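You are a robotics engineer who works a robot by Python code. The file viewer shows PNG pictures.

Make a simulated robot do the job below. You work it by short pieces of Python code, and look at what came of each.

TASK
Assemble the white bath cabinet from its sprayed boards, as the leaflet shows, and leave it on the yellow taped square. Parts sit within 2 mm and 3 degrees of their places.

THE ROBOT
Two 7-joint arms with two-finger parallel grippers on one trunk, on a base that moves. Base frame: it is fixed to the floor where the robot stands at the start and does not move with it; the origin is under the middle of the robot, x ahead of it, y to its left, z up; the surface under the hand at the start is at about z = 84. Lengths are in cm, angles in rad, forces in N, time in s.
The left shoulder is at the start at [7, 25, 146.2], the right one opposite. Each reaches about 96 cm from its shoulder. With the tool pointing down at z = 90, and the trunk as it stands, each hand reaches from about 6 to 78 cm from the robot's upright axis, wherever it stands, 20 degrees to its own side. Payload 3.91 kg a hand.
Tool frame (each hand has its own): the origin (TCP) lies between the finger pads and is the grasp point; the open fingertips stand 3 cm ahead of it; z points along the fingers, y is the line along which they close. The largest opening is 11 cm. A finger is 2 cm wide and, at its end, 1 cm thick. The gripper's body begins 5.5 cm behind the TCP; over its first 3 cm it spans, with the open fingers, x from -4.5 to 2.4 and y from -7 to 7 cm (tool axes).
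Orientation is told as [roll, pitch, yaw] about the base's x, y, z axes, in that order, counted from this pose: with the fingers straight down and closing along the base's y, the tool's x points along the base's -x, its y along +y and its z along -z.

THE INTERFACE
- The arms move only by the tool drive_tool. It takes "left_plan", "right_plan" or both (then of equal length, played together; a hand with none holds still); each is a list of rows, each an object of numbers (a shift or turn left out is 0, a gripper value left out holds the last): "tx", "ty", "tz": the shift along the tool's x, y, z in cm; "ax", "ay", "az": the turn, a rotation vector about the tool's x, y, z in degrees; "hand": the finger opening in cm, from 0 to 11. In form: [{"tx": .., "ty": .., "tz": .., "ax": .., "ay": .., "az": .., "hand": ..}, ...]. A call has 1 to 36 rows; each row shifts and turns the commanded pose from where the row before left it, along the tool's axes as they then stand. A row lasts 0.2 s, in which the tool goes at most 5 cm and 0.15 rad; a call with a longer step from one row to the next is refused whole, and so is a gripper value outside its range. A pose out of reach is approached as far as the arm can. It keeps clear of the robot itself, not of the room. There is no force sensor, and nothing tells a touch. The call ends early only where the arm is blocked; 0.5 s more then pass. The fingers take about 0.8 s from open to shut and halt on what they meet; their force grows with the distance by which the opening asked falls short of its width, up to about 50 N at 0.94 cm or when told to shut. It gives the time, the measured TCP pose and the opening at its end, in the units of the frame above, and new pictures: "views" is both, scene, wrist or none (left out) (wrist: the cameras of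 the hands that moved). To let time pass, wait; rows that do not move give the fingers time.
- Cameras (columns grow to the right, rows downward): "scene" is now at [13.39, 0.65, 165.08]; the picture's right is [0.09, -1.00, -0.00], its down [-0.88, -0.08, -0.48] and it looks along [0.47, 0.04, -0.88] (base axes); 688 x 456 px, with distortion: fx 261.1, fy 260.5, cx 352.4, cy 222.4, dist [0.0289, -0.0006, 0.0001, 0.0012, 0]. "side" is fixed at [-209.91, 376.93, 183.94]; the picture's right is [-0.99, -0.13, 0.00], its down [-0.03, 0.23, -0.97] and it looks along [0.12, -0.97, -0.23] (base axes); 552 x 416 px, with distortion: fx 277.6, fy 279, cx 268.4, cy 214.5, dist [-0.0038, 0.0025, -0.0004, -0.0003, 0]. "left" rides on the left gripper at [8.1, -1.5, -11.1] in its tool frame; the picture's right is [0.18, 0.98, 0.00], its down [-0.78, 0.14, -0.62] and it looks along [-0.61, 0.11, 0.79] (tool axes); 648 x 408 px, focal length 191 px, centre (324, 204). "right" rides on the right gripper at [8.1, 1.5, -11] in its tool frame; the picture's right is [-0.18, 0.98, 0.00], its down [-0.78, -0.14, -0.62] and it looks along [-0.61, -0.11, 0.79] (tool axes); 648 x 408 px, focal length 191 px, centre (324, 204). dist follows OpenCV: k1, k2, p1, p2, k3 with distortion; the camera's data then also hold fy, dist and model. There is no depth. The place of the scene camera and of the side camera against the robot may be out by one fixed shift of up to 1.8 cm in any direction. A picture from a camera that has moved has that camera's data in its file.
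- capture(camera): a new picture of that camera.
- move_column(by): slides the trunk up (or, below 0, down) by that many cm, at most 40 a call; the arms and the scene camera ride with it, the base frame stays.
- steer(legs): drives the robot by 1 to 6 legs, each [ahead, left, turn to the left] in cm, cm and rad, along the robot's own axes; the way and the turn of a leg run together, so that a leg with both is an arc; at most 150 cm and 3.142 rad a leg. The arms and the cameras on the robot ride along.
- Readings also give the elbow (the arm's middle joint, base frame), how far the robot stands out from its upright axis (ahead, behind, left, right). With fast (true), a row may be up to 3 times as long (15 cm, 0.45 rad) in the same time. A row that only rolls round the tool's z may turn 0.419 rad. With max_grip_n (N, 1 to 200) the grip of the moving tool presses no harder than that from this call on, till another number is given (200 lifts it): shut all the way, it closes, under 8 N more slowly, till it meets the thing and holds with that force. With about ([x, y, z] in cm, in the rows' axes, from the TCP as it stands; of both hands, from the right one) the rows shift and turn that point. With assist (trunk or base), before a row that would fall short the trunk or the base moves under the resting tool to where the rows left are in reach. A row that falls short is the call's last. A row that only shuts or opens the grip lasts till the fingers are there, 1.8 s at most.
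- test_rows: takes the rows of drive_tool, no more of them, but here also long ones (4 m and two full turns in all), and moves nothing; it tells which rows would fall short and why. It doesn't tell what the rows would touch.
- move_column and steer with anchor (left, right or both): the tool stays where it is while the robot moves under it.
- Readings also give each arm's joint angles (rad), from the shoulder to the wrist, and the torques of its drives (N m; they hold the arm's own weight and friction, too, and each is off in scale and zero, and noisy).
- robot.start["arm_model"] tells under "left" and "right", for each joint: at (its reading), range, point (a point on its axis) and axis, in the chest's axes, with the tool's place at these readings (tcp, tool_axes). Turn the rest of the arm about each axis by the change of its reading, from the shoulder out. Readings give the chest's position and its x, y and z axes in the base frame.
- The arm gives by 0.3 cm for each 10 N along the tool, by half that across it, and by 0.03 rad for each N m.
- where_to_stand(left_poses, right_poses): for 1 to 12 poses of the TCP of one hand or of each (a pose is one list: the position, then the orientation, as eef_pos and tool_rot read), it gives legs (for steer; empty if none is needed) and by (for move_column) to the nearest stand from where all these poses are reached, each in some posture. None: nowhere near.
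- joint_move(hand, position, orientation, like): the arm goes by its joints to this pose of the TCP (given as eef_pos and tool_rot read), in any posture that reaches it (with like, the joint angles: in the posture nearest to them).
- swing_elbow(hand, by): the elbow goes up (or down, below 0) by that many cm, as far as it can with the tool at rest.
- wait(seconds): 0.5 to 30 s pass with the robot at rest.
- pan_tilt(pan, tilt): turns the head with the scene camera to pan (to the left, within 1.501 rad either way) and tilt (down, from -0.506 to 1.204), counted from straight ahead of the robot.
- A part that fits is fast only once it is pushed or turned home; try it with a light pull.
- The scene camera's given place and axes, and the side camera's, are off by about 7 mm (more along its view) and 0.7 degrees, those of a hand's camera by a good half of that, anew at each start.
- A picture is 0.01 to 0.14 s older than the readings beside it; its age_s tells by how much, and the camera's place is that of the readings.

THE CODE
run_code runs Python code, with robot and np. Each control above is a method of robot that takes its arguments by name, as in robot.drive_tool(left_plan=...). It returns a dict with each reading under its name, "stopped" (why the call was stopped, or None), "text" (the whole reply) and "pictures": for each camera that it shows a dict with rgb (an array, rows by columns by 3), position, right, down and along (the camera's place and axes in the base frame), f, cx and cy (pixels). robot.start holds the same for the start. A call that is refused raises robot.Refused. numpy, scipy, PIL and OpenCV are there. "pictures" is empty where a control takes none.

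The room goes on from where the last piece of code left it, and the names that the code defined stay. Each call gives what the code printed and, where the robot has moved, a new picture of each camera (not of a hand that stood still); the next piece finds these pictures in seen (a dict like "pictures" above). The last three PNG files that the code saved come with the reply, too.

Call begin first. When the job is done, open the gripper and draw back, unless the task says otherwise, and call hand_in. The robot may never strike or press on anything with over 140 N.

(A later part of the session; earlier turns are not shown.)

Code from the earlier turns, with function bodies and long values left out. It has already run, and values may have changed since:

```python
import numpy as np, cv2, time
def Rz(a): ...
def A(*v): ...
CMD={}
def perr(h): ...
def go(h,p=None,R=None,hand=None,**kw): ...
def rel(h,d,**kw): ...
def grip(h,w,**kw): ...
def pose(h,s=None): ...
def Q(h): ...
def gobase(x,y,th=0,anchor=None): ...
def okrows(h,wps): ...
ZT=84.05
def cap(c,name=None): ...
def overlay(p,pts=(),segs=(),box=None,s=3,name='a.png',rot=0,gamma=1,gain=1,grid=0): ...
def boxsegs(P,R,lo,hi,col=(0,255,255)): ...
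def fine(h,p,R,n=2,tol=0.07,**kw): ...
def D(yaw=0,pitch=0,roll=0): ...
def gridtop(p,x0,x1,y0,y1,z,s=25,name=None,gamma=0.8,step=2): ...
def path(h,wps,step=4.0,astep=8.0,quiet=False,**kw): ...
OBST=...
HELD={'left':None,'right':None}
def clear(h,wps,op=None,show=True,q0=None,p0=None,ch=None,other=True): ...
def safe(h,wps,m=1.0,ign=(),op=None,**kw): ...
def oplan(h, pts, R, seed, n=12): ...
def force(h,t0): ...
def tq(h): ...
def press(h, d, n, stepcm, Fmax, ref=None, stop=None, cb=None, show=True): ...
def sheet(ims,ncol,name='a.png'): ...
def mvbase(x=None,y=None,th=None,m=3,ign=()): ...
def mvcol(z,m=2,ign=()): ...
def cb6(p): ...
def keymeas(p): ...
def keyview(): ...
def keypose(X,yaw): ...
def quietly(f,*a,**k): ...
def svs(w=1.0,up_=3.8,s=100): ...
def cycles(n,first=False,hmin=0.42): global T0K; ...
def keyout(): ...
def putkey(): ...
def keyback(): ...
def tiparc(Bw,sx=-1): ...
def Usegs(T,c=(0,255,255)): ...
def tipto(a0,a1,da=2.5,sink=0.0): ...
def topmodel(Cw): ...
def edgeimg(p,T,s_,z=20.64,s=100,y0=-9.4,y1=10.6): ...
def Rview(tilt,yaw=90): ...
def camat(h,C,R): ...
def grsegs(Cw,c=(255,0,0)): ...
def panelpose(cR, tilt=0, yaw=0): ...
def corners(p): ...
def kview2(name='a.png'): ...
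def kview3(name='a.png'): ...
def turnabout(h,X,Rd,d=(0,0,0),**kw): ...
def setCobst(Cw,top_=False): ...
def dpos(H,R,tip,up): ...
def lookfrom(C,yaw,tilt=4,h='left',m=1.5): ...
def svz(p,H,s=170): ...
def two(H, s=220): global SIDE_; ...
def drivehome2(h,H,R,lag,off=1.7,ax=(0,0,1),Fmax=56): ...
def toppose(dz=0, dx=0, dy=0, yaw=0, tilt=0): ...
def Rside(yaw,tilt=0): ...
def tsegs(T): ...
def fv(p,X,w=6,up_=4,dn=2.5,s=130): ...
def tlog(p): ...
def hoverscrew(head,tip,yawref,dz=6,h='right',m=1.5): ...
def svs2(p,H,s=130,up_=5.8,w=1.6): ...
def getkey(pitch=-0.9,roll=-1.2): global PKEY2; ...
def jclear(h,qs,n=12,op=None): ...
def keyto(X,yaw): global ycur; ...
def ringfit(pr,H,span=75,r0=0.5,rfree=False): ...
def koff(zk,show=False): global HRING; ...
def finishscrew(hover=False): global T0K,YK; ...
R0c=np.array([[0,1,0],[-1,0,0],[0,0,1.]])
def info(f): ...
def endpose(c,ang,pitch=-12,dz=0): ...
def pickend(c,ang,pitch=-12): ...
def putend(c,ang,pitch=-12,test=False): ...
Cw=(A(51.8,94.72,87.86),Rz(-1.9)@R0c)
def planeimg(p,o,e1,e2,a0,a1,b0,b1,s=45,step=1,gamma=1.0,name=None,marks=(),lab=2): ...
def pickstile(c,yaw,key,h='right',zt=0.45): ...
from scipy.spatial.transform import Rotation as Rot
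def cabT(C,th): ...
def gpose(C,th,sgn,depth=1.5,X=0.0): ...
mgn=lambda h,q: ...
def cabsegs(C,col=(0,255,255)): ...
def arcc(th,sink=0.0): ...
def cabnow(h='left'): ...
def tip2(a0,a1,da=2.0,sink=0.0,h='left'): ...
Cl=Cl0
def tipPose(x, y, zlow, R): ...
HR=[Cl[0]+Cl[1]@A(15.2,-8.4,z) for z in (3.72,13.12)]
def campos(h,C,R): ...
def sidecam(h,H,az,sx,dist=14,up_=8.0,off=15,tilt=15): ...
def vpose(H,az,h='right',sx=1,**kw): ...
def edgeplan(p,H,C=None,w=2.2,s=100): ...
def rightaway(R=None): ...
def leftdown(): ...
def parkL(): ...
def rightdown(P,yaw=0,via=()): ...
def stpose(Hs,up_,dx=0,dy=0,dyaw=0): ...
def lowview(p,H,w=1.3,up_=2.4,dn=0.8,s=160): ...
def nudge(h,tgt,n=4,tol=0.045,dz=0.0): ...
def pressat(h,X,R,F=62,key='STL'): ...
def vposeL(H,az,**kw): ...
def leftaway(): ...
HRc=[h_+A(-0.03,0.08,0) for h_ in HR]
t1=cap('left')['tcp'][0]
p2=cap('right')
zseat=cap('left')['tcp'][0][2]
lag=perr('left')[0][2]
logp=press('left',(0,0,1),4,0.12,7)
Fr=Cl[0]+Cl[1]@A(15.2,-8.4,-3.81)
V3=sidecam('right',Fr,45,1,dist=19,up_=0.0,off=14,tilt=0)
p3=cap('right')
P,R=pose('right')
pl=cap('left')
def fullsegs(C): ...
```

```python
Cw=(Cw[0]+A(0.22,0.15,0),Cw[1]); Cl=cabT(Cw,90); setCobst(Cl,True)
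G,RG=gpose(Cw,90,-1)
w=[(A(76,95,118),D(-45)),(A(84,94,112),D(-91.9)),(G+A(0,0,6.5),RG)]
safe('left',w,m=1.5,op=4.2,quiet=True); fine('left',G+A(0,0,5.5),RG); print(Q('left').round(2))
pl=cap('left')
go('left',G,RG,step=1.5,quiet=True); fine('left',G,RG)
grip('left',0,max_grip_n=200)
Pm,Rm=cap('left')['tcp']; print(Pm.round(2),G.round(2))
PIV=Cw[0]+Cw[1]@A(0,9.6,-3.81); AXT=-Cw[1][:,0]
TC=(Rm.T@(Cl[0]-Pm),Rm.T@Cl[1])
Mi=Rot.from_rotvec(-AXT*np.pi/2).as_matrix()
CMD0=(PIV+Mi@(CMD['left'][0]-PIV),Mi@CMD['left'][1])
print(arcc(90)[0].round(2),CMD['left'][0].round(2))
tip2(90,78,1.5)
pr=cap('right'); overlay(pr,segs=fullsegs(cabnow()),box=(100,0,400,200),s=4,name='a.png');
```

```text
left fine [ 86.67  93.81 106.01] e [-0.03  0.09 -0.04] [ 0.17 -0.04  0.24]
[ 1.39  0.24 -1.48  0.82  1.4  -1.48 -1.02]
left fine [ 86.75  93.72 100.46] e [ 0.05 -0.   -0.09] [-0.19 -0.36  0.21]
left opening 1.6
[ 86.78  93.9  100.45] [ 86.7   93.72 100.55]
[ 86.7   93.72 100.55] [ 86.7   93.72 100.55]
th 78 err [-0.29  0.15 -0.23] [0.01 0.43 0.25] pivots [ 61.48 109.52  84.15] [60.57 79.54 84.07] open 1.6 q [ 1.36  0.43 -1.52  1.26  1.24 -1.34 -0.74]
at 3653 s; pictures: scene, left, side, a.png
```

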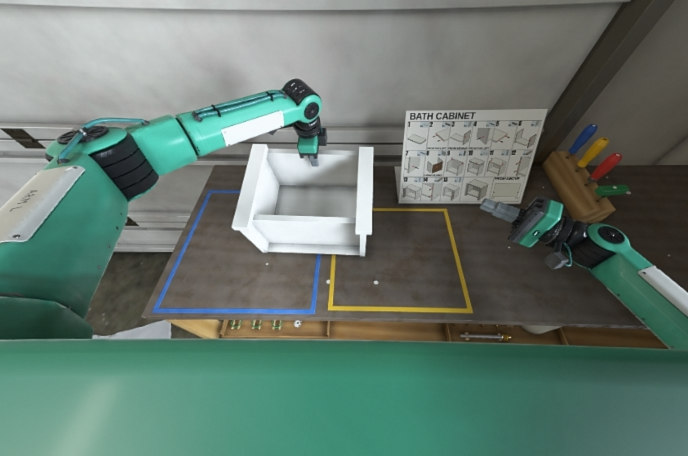

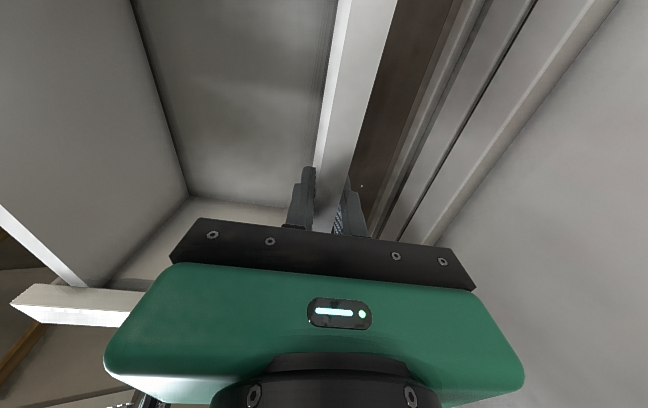

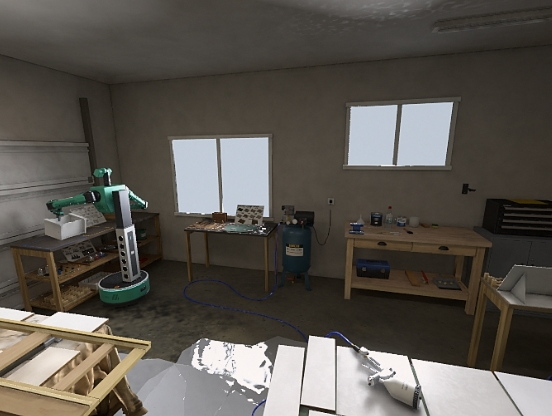

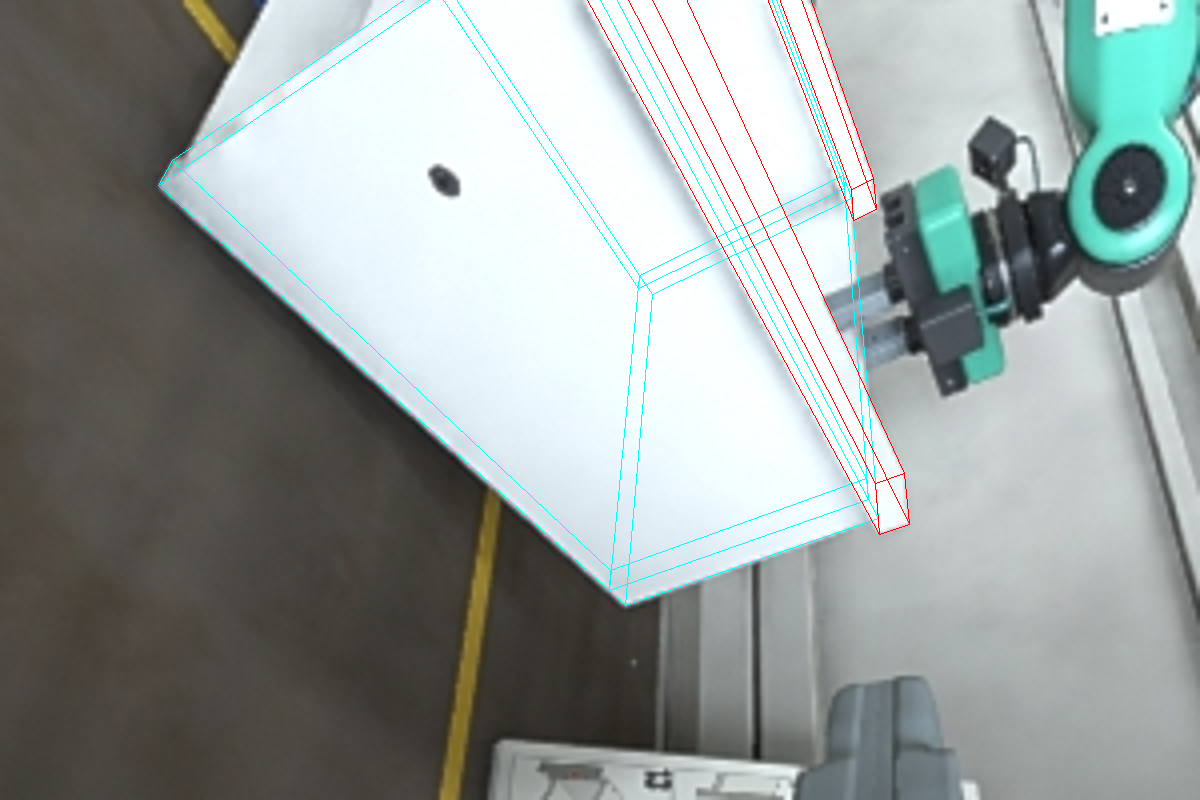

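```python
tip2(78,52,3.5)
pl=cap('left'); pr=cap('right')
overlay(pr,segs=fullsegs(cabnow()),box=(100,0,400,200),s=4,name='a.png');
```

```text
th 52 err [-0.11  0.15 -0.23] [0.15 0.98 0.08] pivots [ 61.31 109.67  84.13] [60.35 79.68 83.98] open 1.6 q [ 1.38  0.71 -1.56  1.99  0.76 -1.34 -0.23]
at 3655 s; pictures: scene, left, side, a.png
```

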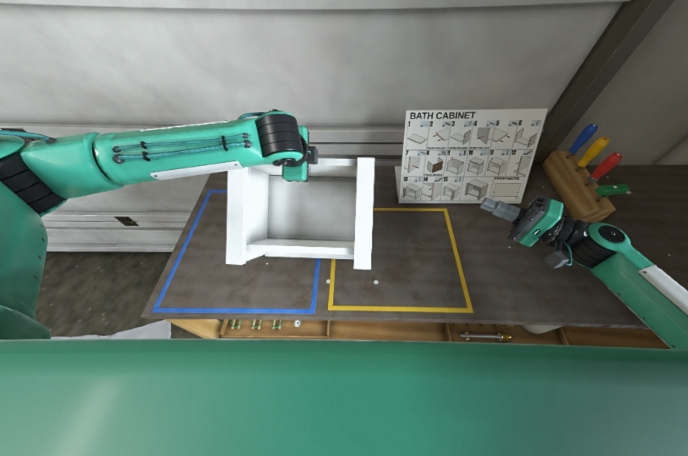

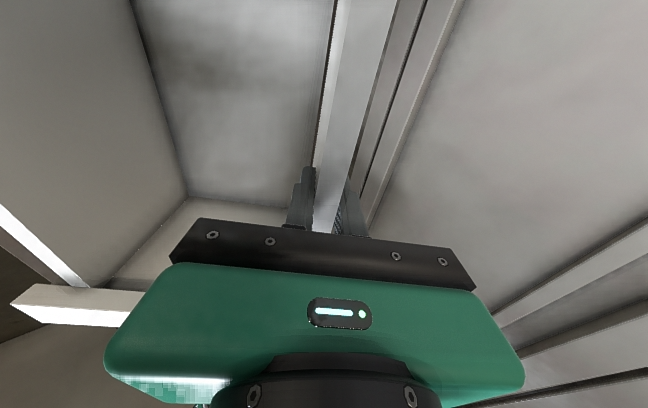

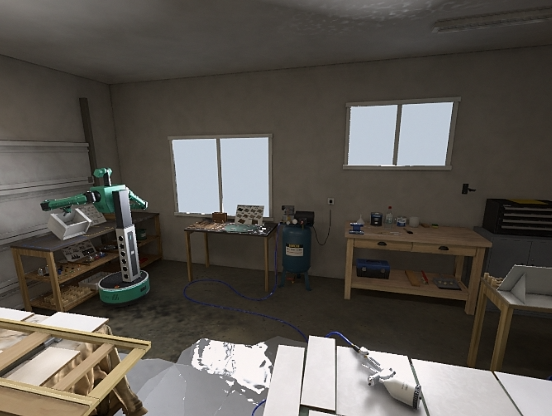

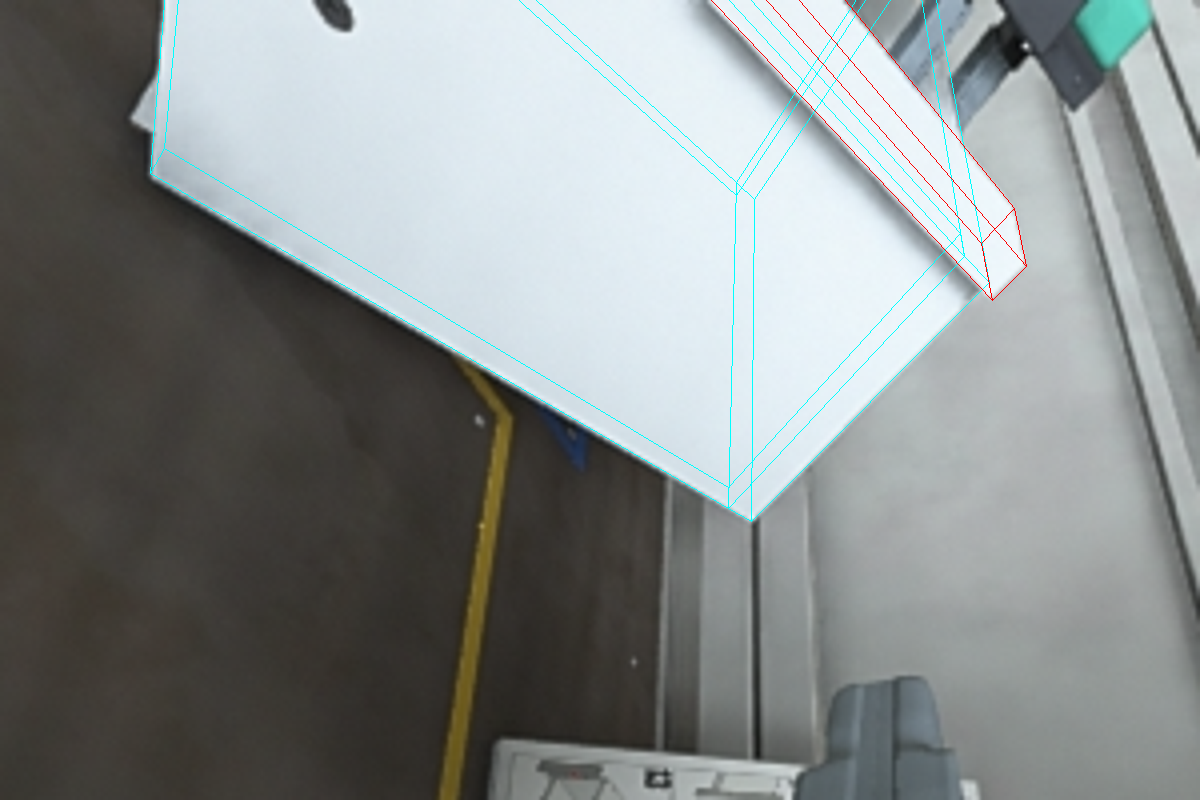

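```python
gobase(-3.5,80,0,anchor='left')
tip2(52,38,2)
pl1=cap('left')
gobase(-16,80,0,anchor='left')
tip2(38,20,2)
pl2=cap('left'); pr=cap('right')
print(okrows('left',[arcc(a) for a in np.arange(18,-0.1,-2)]))
overlay(pr,segs=fullsegs(cabnow()),box=(100,0,450,230),s=3,name='b.png')
sheet([pl1['rgb'][:240,200:450].repeat(2,0).repeat(2,1),pl2['rgb'][:240,200:450].repeat(2,0).repeat(2,1)],2)
```

```text
baseW [-3.41 79.67 -0.03]
th 38 err [-0.12 -0.04  0.23] [ 0.06 -0.03 -0.21] pivots [ 61.86 109.46  84.35] [60.77 79.48 84.23] open 1.6 q [ 1.34  0.71 -1.54  1.95  0.48 -1.25 -0.2 ]
baseW [-16.44  79.73   0.14]
th 20 err [-0.15  0.27  0.04] [-0.   -0.02  0.31] pivots [ 61.68 109.77  84.09] [60.89 79.78 84.  ] open 1.6 q [ 1.21  0.7  -1.53  1.87  0.01 -1.16 -0.04]
(True, 'every row is in reach')
at 3666 s; pictures: scene, right, left, side, b.png, a.png
```

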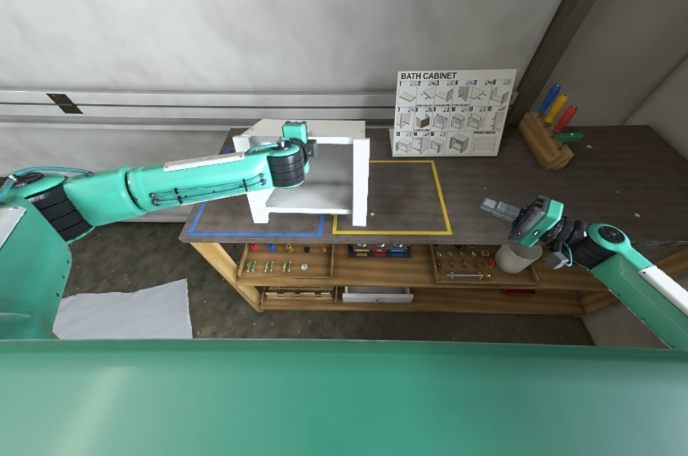

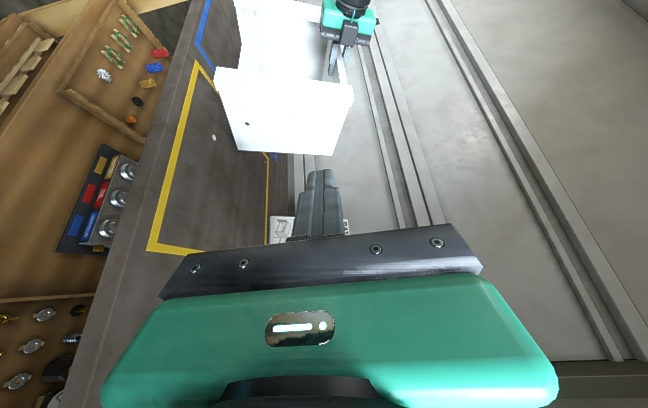

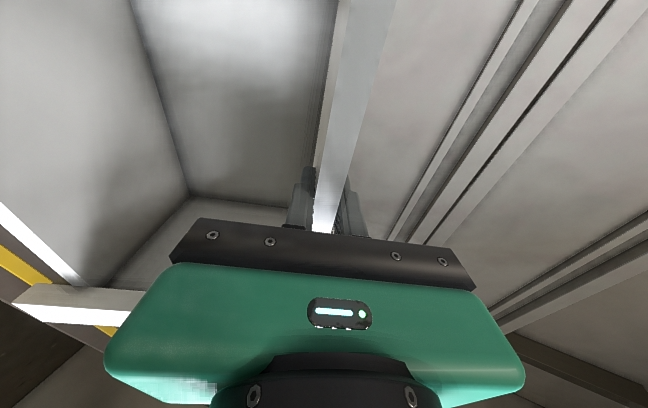

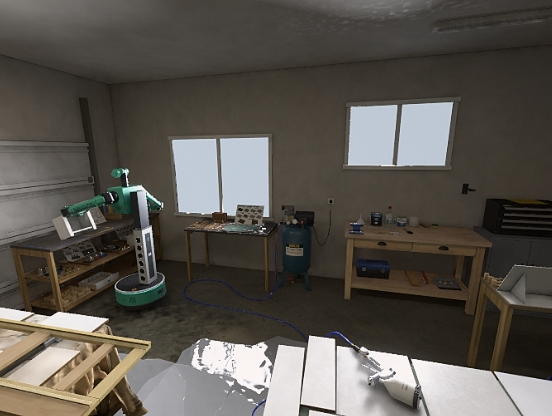

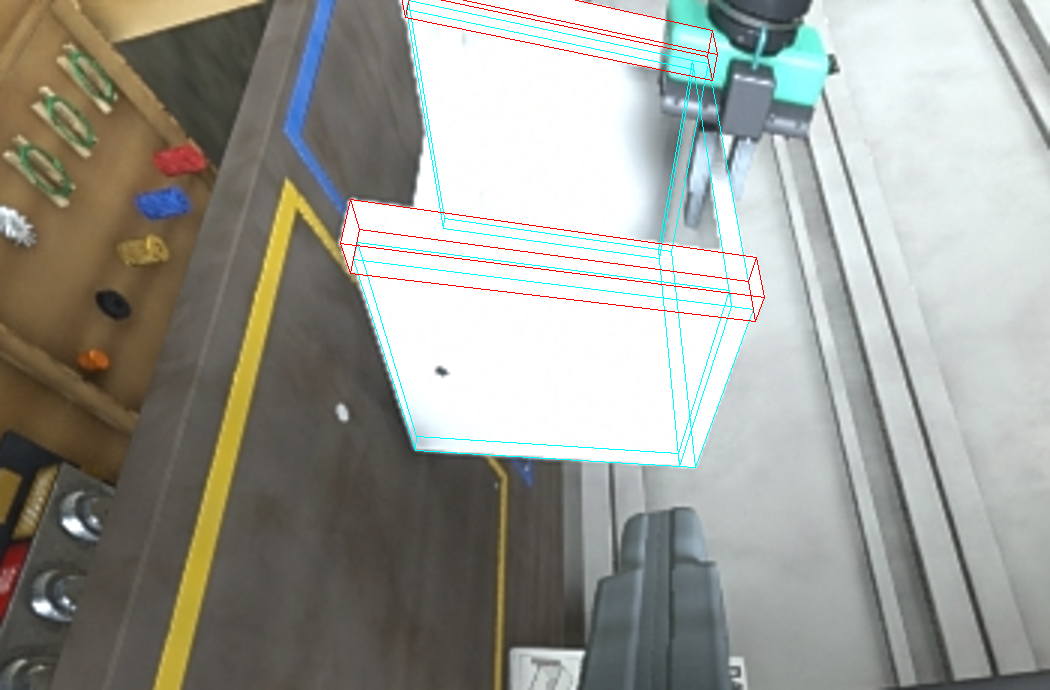

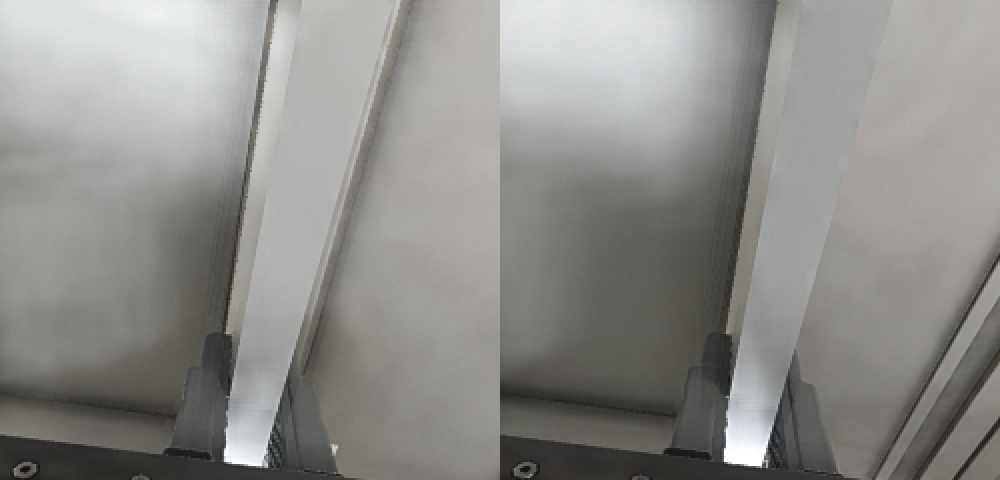

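```python
tip2(20,4,2); tip2(4,0,0.8)
pl=cap('left'); pr=cap('right')
C=cabnow(); print(C[0].round(2),C[1].round(3))
overlay(pr,segs=fullsegs(C),box=(100,0,450,230),s=3,name='a.png');
```

```text
th 4 err [-0.25  0.1   0.04] [ 0.11 -0.18  0.19] pivots [ 61.69 109.66  84.1 ] [60.86 79.67 83.97] open 1.6 q [ 1.02  0.74 -1.61  2.02 -0.53 -1.3   0.17]
th 0 err [-0.24  0.08  0.04] [0.06 0.1  0.31] pivots [ 61.55 109.66  84.  ] [60.79 79.67 83.91] open 1.6 q [ 0.97  0.74 -1.62  2.02 -0.66 -1.33  0.21]
[51.59 94.9  87.8 ] [[-0.03  1.    0.  ]
 [-1.   -0.03 -0.  ]
 [-0.   -0.    1.  ]]
at 3671 s; pictures: scene, left, side, a.png
```

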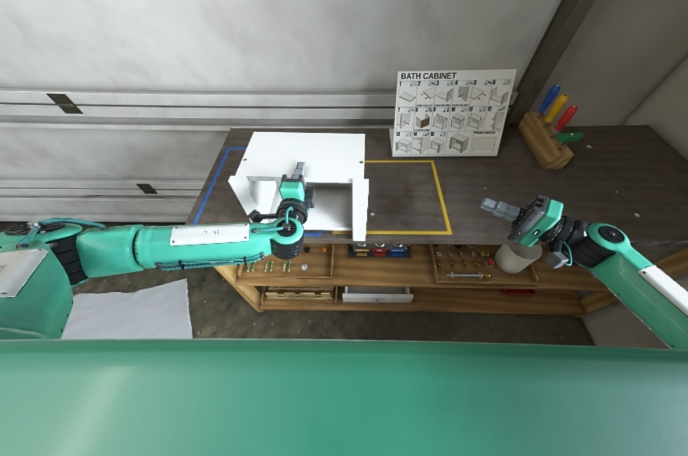

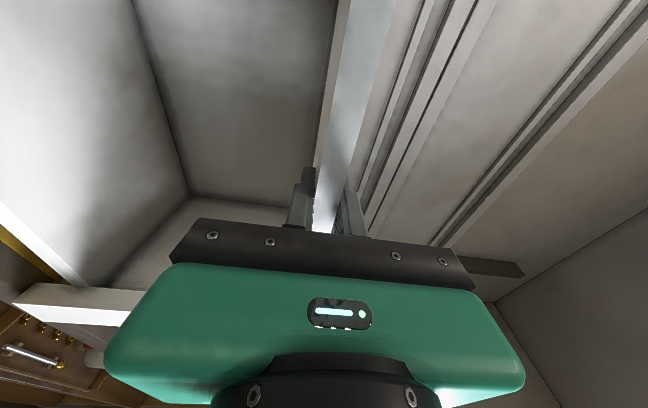

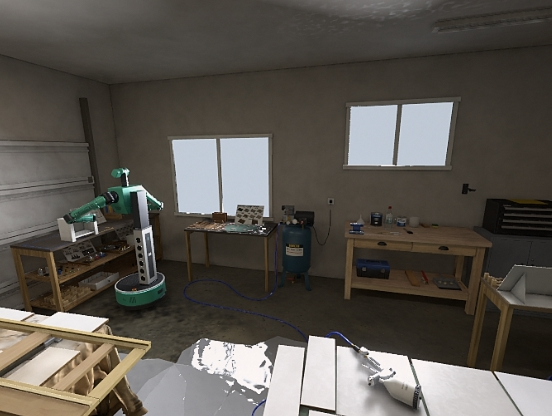

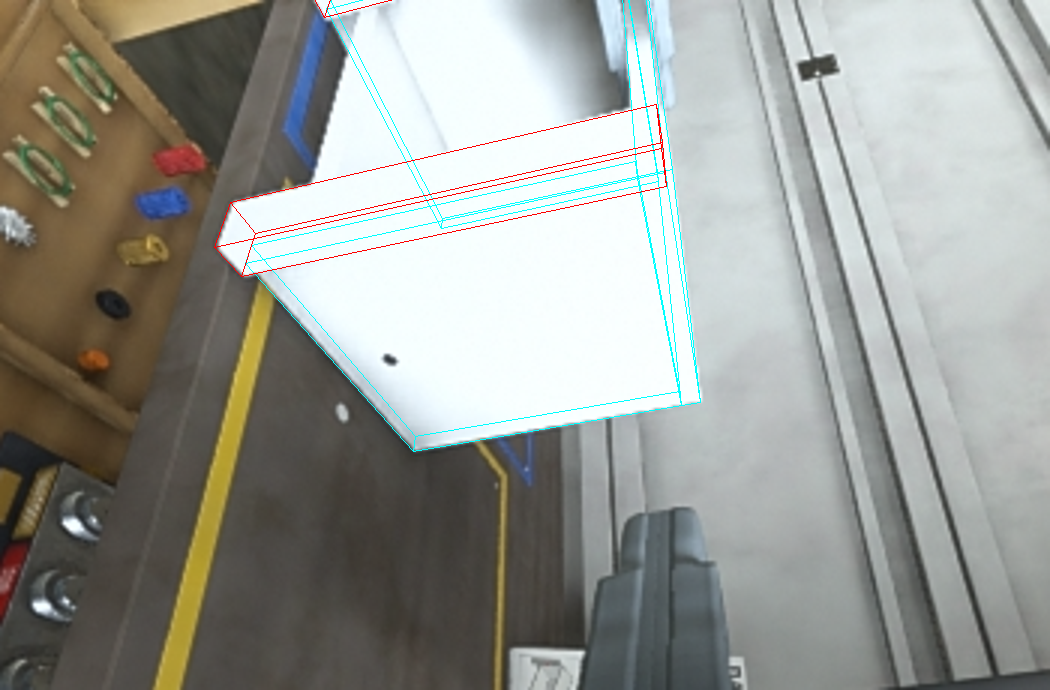

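```python
P0s,R0s=CMD['left'][0].copy(),CMD['left'][1].copy()
def slideto(d,yaw=0,sink=0.25,step=0.8):
    R=Rz(yaw)@R0s; P=P0s+A(d[0],d[1],-sink)
    t=tq('left')
    path('left',[(P,R)],step=step,astep=1.0,quiet=True)
    C=cabnow(); e,ae=perr('left')
    print('err',e.round(2),ae.round(2),'C',C[0].round(2),'yaw %.1f'%np.degrees(np.arctan2(C[1][1,1],C[1][0,1])),'tilt',np.degrees(C[1][:2,2]).round(2),'F',np.round(force('left',t00s),1))
t00s=tq('left')
slideto((0,0)); slideto((4,0))
pr=cap('right'); overlay(pr,segs=fullsegs(cabnow()),box=(100,0,450,230),s=3,name='a.png');
```

```text
err [-0.26  0.08  0.28] [ 0.06 -0.01  0.31] C [51.61 94.89 87.81] yaw -1.5 tilt [ 0.12 -0.18] F [ -2.6  -1.5 -10. ]
err [-0.3  -0.03  0.33] [ 0.06  0.04 -0.61] C [55.55 94.68 87.85] yaw -2.4 tilt [ 0.17 -0.19] F [ 5.  -0.  -7.3]
at 3672 s; pictures: scene, left, side, a.png
```

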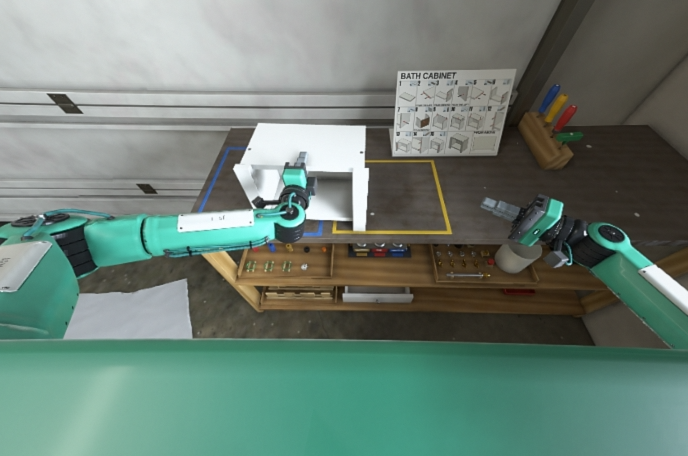

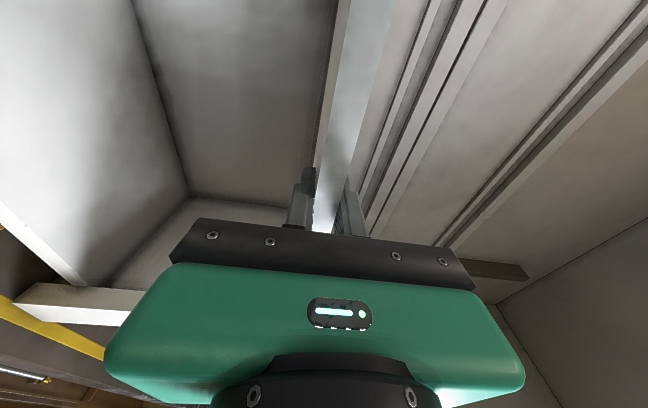

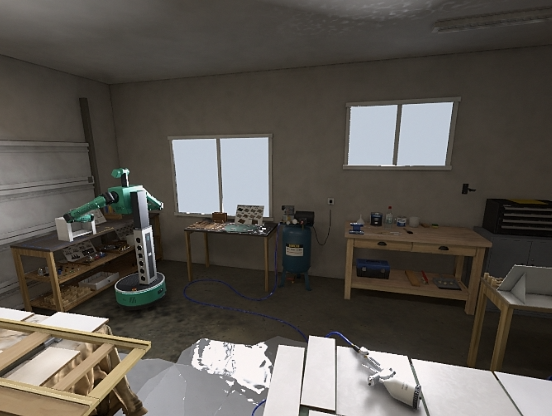

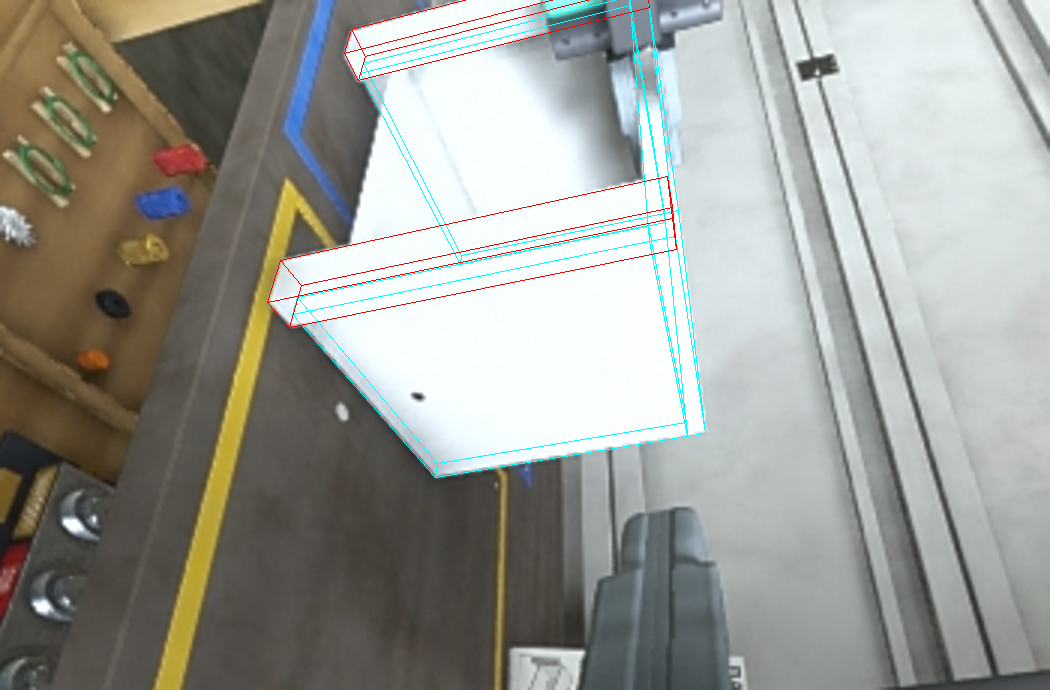

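```python
setCobst(cabnow(),True); OBST.pop('STL',None); OBST.pop('STR',None)
w=oplan('right',[A(38,46,116),A(46,48,126)],D(0),[1.3,0.9,-1.3,1.9,1.5,-1.7,0.8])
print(okrows('right',w)); clear('right',w,op=0)
safe('right',w,m=2,op=0,quiet=True)
slideto((9,-3),yaw=0.8,sink=0.15)
slideto((11,-9),yaw=0.8,sink=0.1)
pr=cap('right'); overlay(pr,segs=fullsegs(cabnow()),box=(300,30,648,280),s=3,name='a.png',rot=180);
```

```text
(True, 'every row is in reach')
clear {} ikerr 0.00 marg 0.03 q [ 1.37  0.81 -1.02  1.59  1.43 -1.98  0.71]
err [-0.23  0.15  0.18] [-0.06 -0.01 -0.15] C [60.65 91.97 87.81] yaw -1.1 tilt [ 0.12 -0.07] F [ 8.8 -5.8 -7.8]
err [-0.24  0.24  0.09] [ 0.06 -0.07  0.31] C [62.66 86.15 87.77] yaw -0.7 tilt [ 0.06 -0.18] F [ 11.9 -11.4  -3.4]
at 3682 s; pictures: scene, right, left, side, a.png
```

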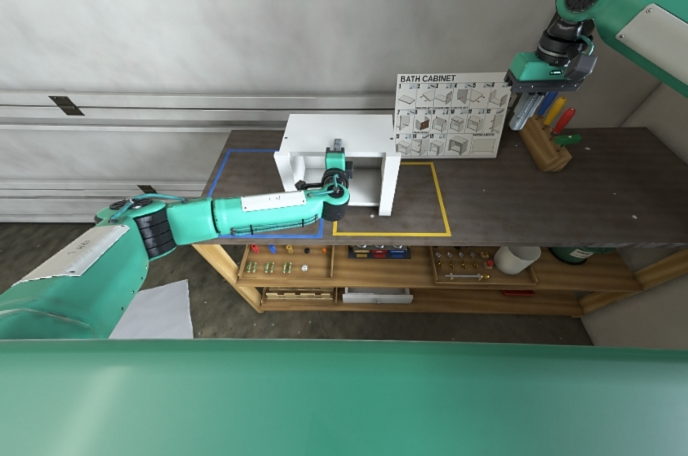

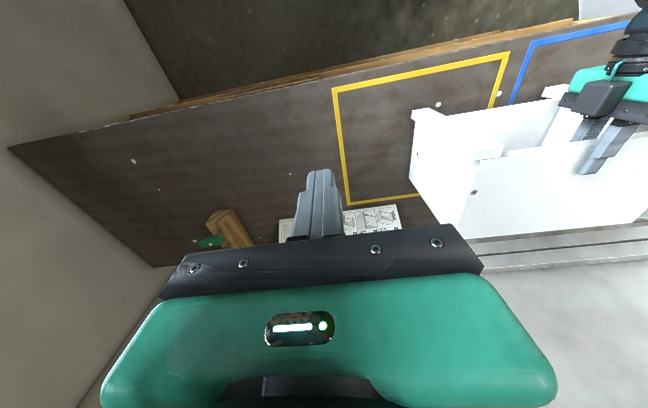

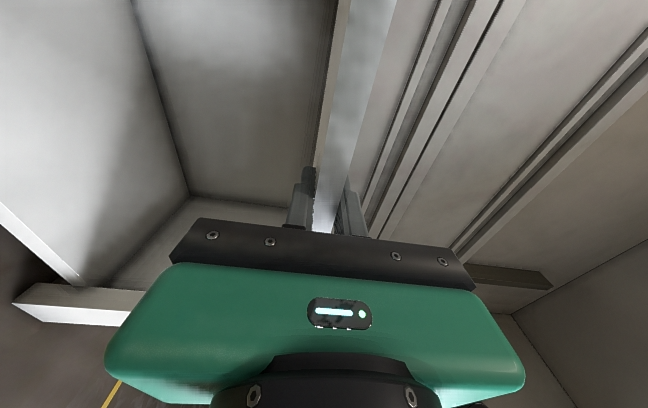

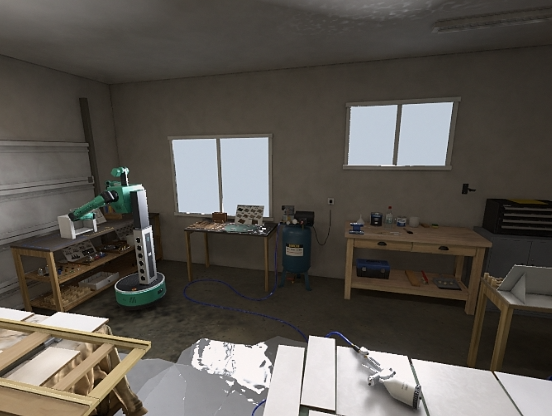

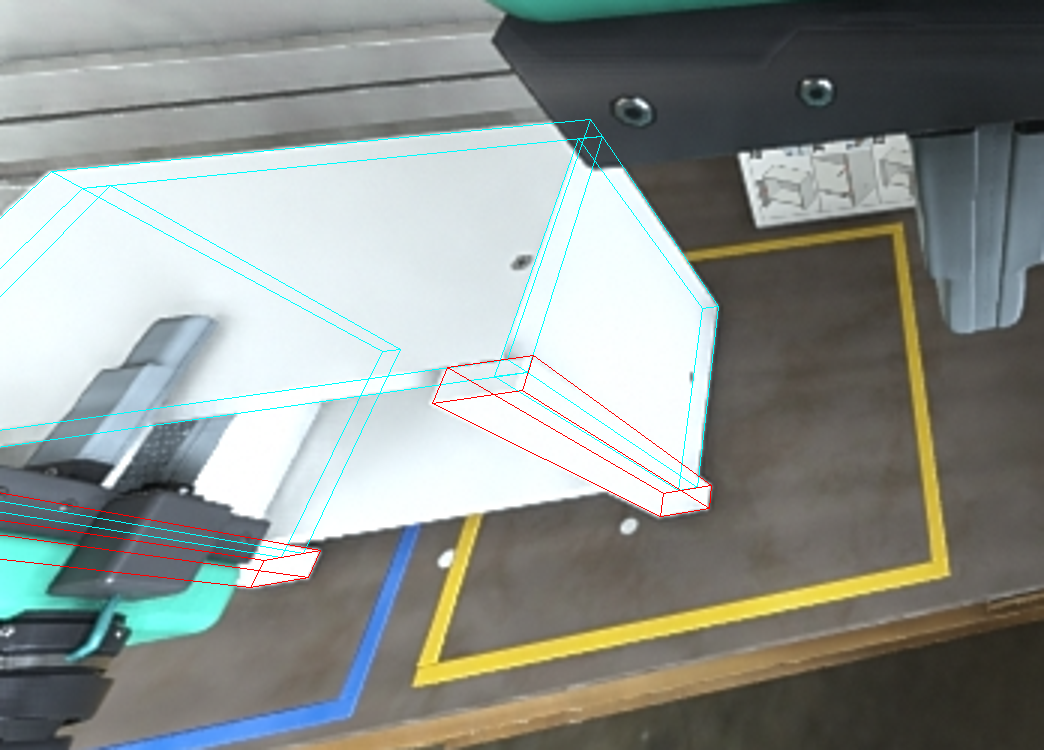

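```python
gridtop(pr,40,84,44,94,ZT,s=24,name='a.png')
C=cabnow(); P,R=CMD['left']
print(okrows('left',[(P+A(0,-17.6,0),R)])); clear('left',[(P+A(0,-17.6,0),R)],op=1.6)
```

```text
(True, 'every row is in reach')
clear {'SR': -2.1, 'BK': 4.5, 'TOP': -2.2} ikerr 0.00 marg 0.41 q [ 1.03  0.01 -1.57  1.25 -0.57 -1.27  0.17]
at 3682 s; pictures: scene, side, a.png
```

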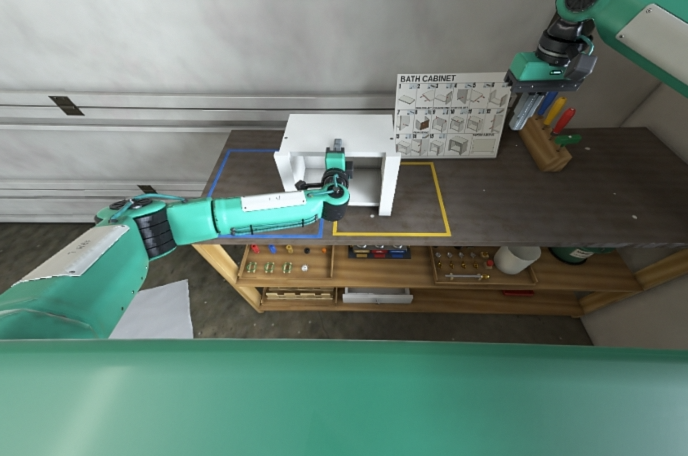

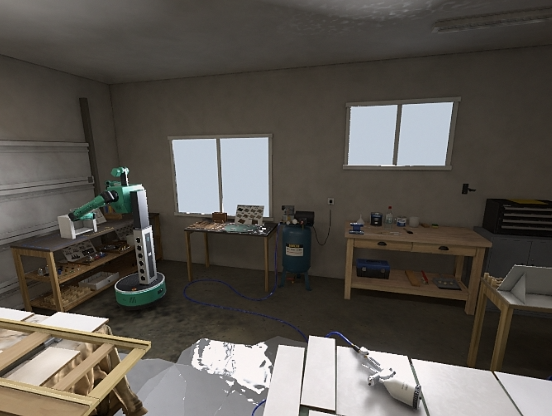

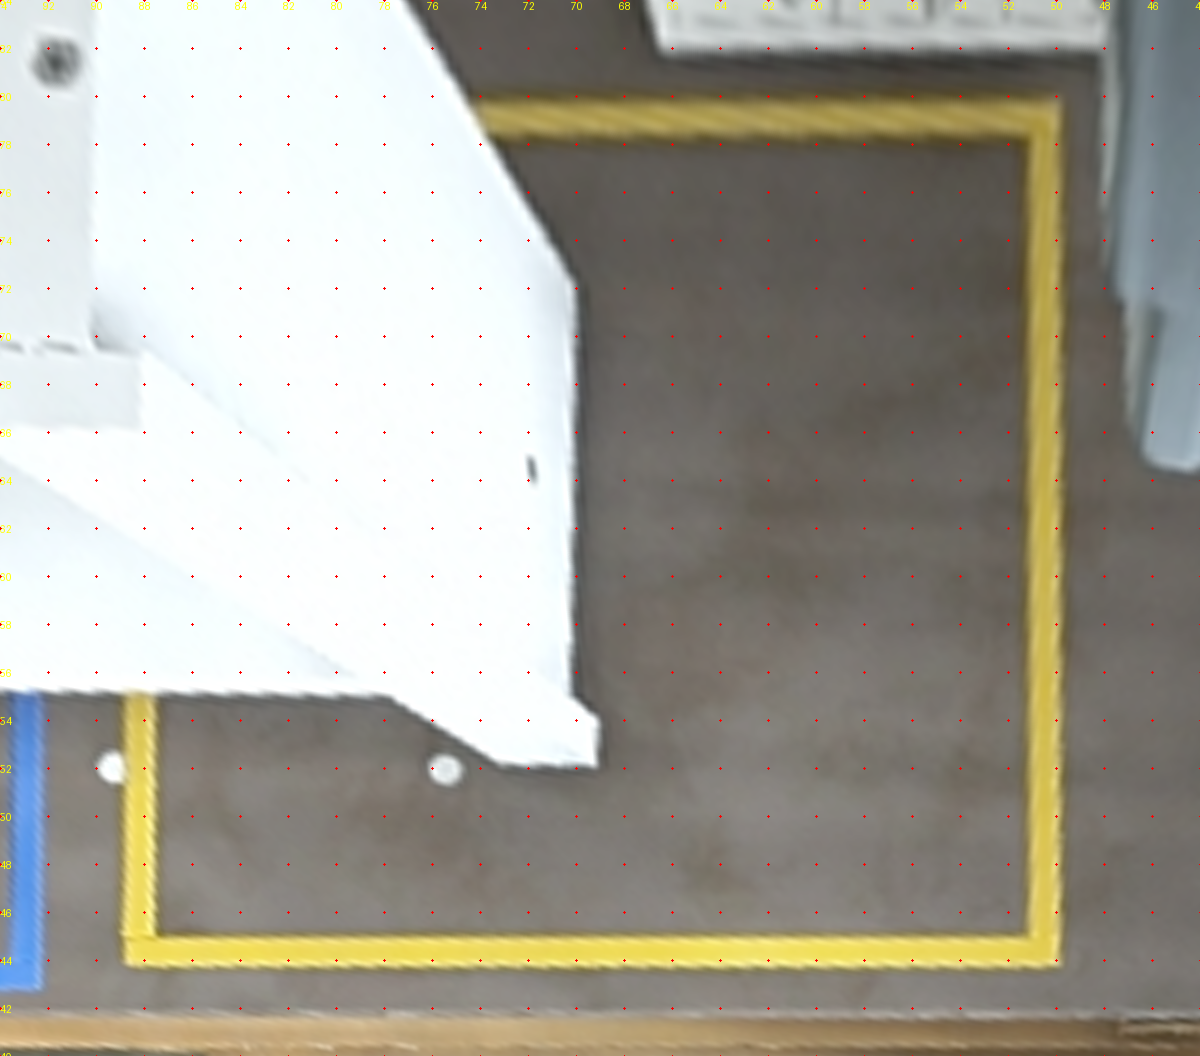

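```python
slideto((10.7,-17),yaw=1.0,sink=0.1)
slideto((10.5,-25.3),yaw=1.0,sink=0.1)
slideto((10.5,-25.9),yaw=1.2,sink=0.05,step=0.3)
pr=cap('right'); gridtop(pr,40,84,44,94,ZT,s=24,name='a.png');
```

```text
err [-0.21  0.19  0.11] [ 0.06 -0.07  0.57] C [62.39 78.15 87.79] yaw -0.2 tilt [ 0.07 -0.18] F [ 11.7 -16.   -4. ]
err [-0.06  0.08  0.18] [ 0.06 -0.07  0.57] C [62.34 69.74 87.86] yaw -0.2 tilt [ 0.07 -0.18] F [ 19.8 -25.7  -7.6]
err [-0.18  0.19  0.14] [ 0.06 -0.07  0.37] C [62.22 69.25 87.87] yaw -0.2 tilt [ 0.07 -0.18] F [ 19.9 -26.7  -8. ]
at 3688 s; pictures: scene, left, side, a.png
```

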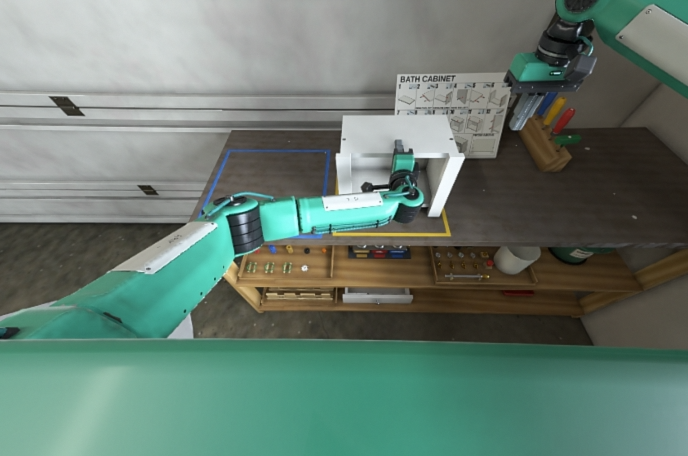

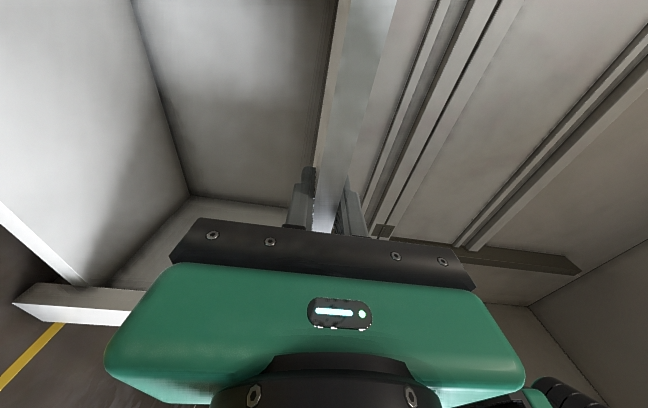

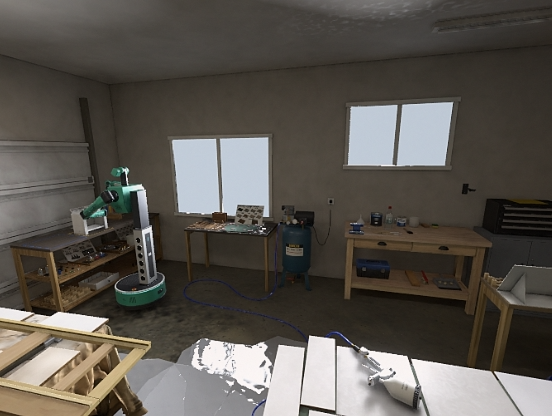

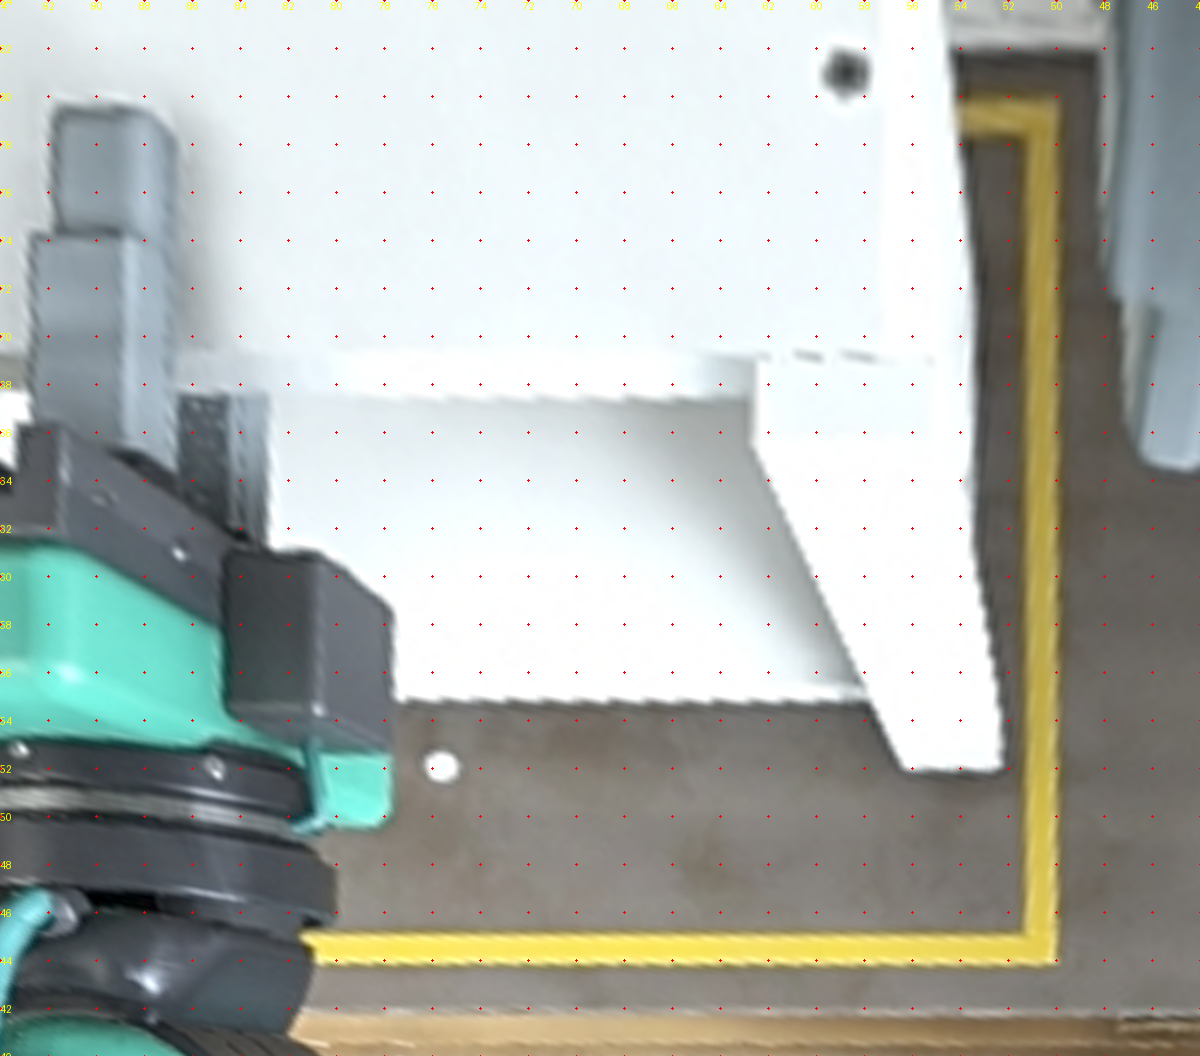

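```python
Pm,Rm=cap('left')['tcp']
Cf=cabnow()
go('left',Pm,Rm,quiet=True)
grip('left',2.4); grip('left',4.4)
P,R=CMD['left']
path('left',[(P-R[:,2]*9,R)],step=2,quiet=True)
Cw=(A(Cf[0][0],Cf[0][1],87.86),Rz(-0.2)@R0c); setCobst(Cw,True)
OBST['STL']=(Cw[0],Cw[1],A(-17.2,-10.25,-3.81),A(-13.2,-8.4,22.1)); OBST['STR']=(Cw[0],Cw[1],A(13.2,-10.25,-3.81),A(17.2,-8.4,22.1))
P,R=CMD['left']
safe('left',[(P+A(-8,8,0),R)],m=1.5,op=4.4,quiet=True)
pl=cap('left'); overlay(pl,segs=fullsegs(Cw),s=2,name='a.png'); print(pose('left')[0].round(1),Q('left').round(2))
```

```text
left opening 2.38
left opening 4.39
[ 38.3  77.3 109.4] [ 0.9   0.3  -1.66  1.93 -0.7  -1.67  0.02]
at 3693 s; pictures: scene, left, side, a.png
```

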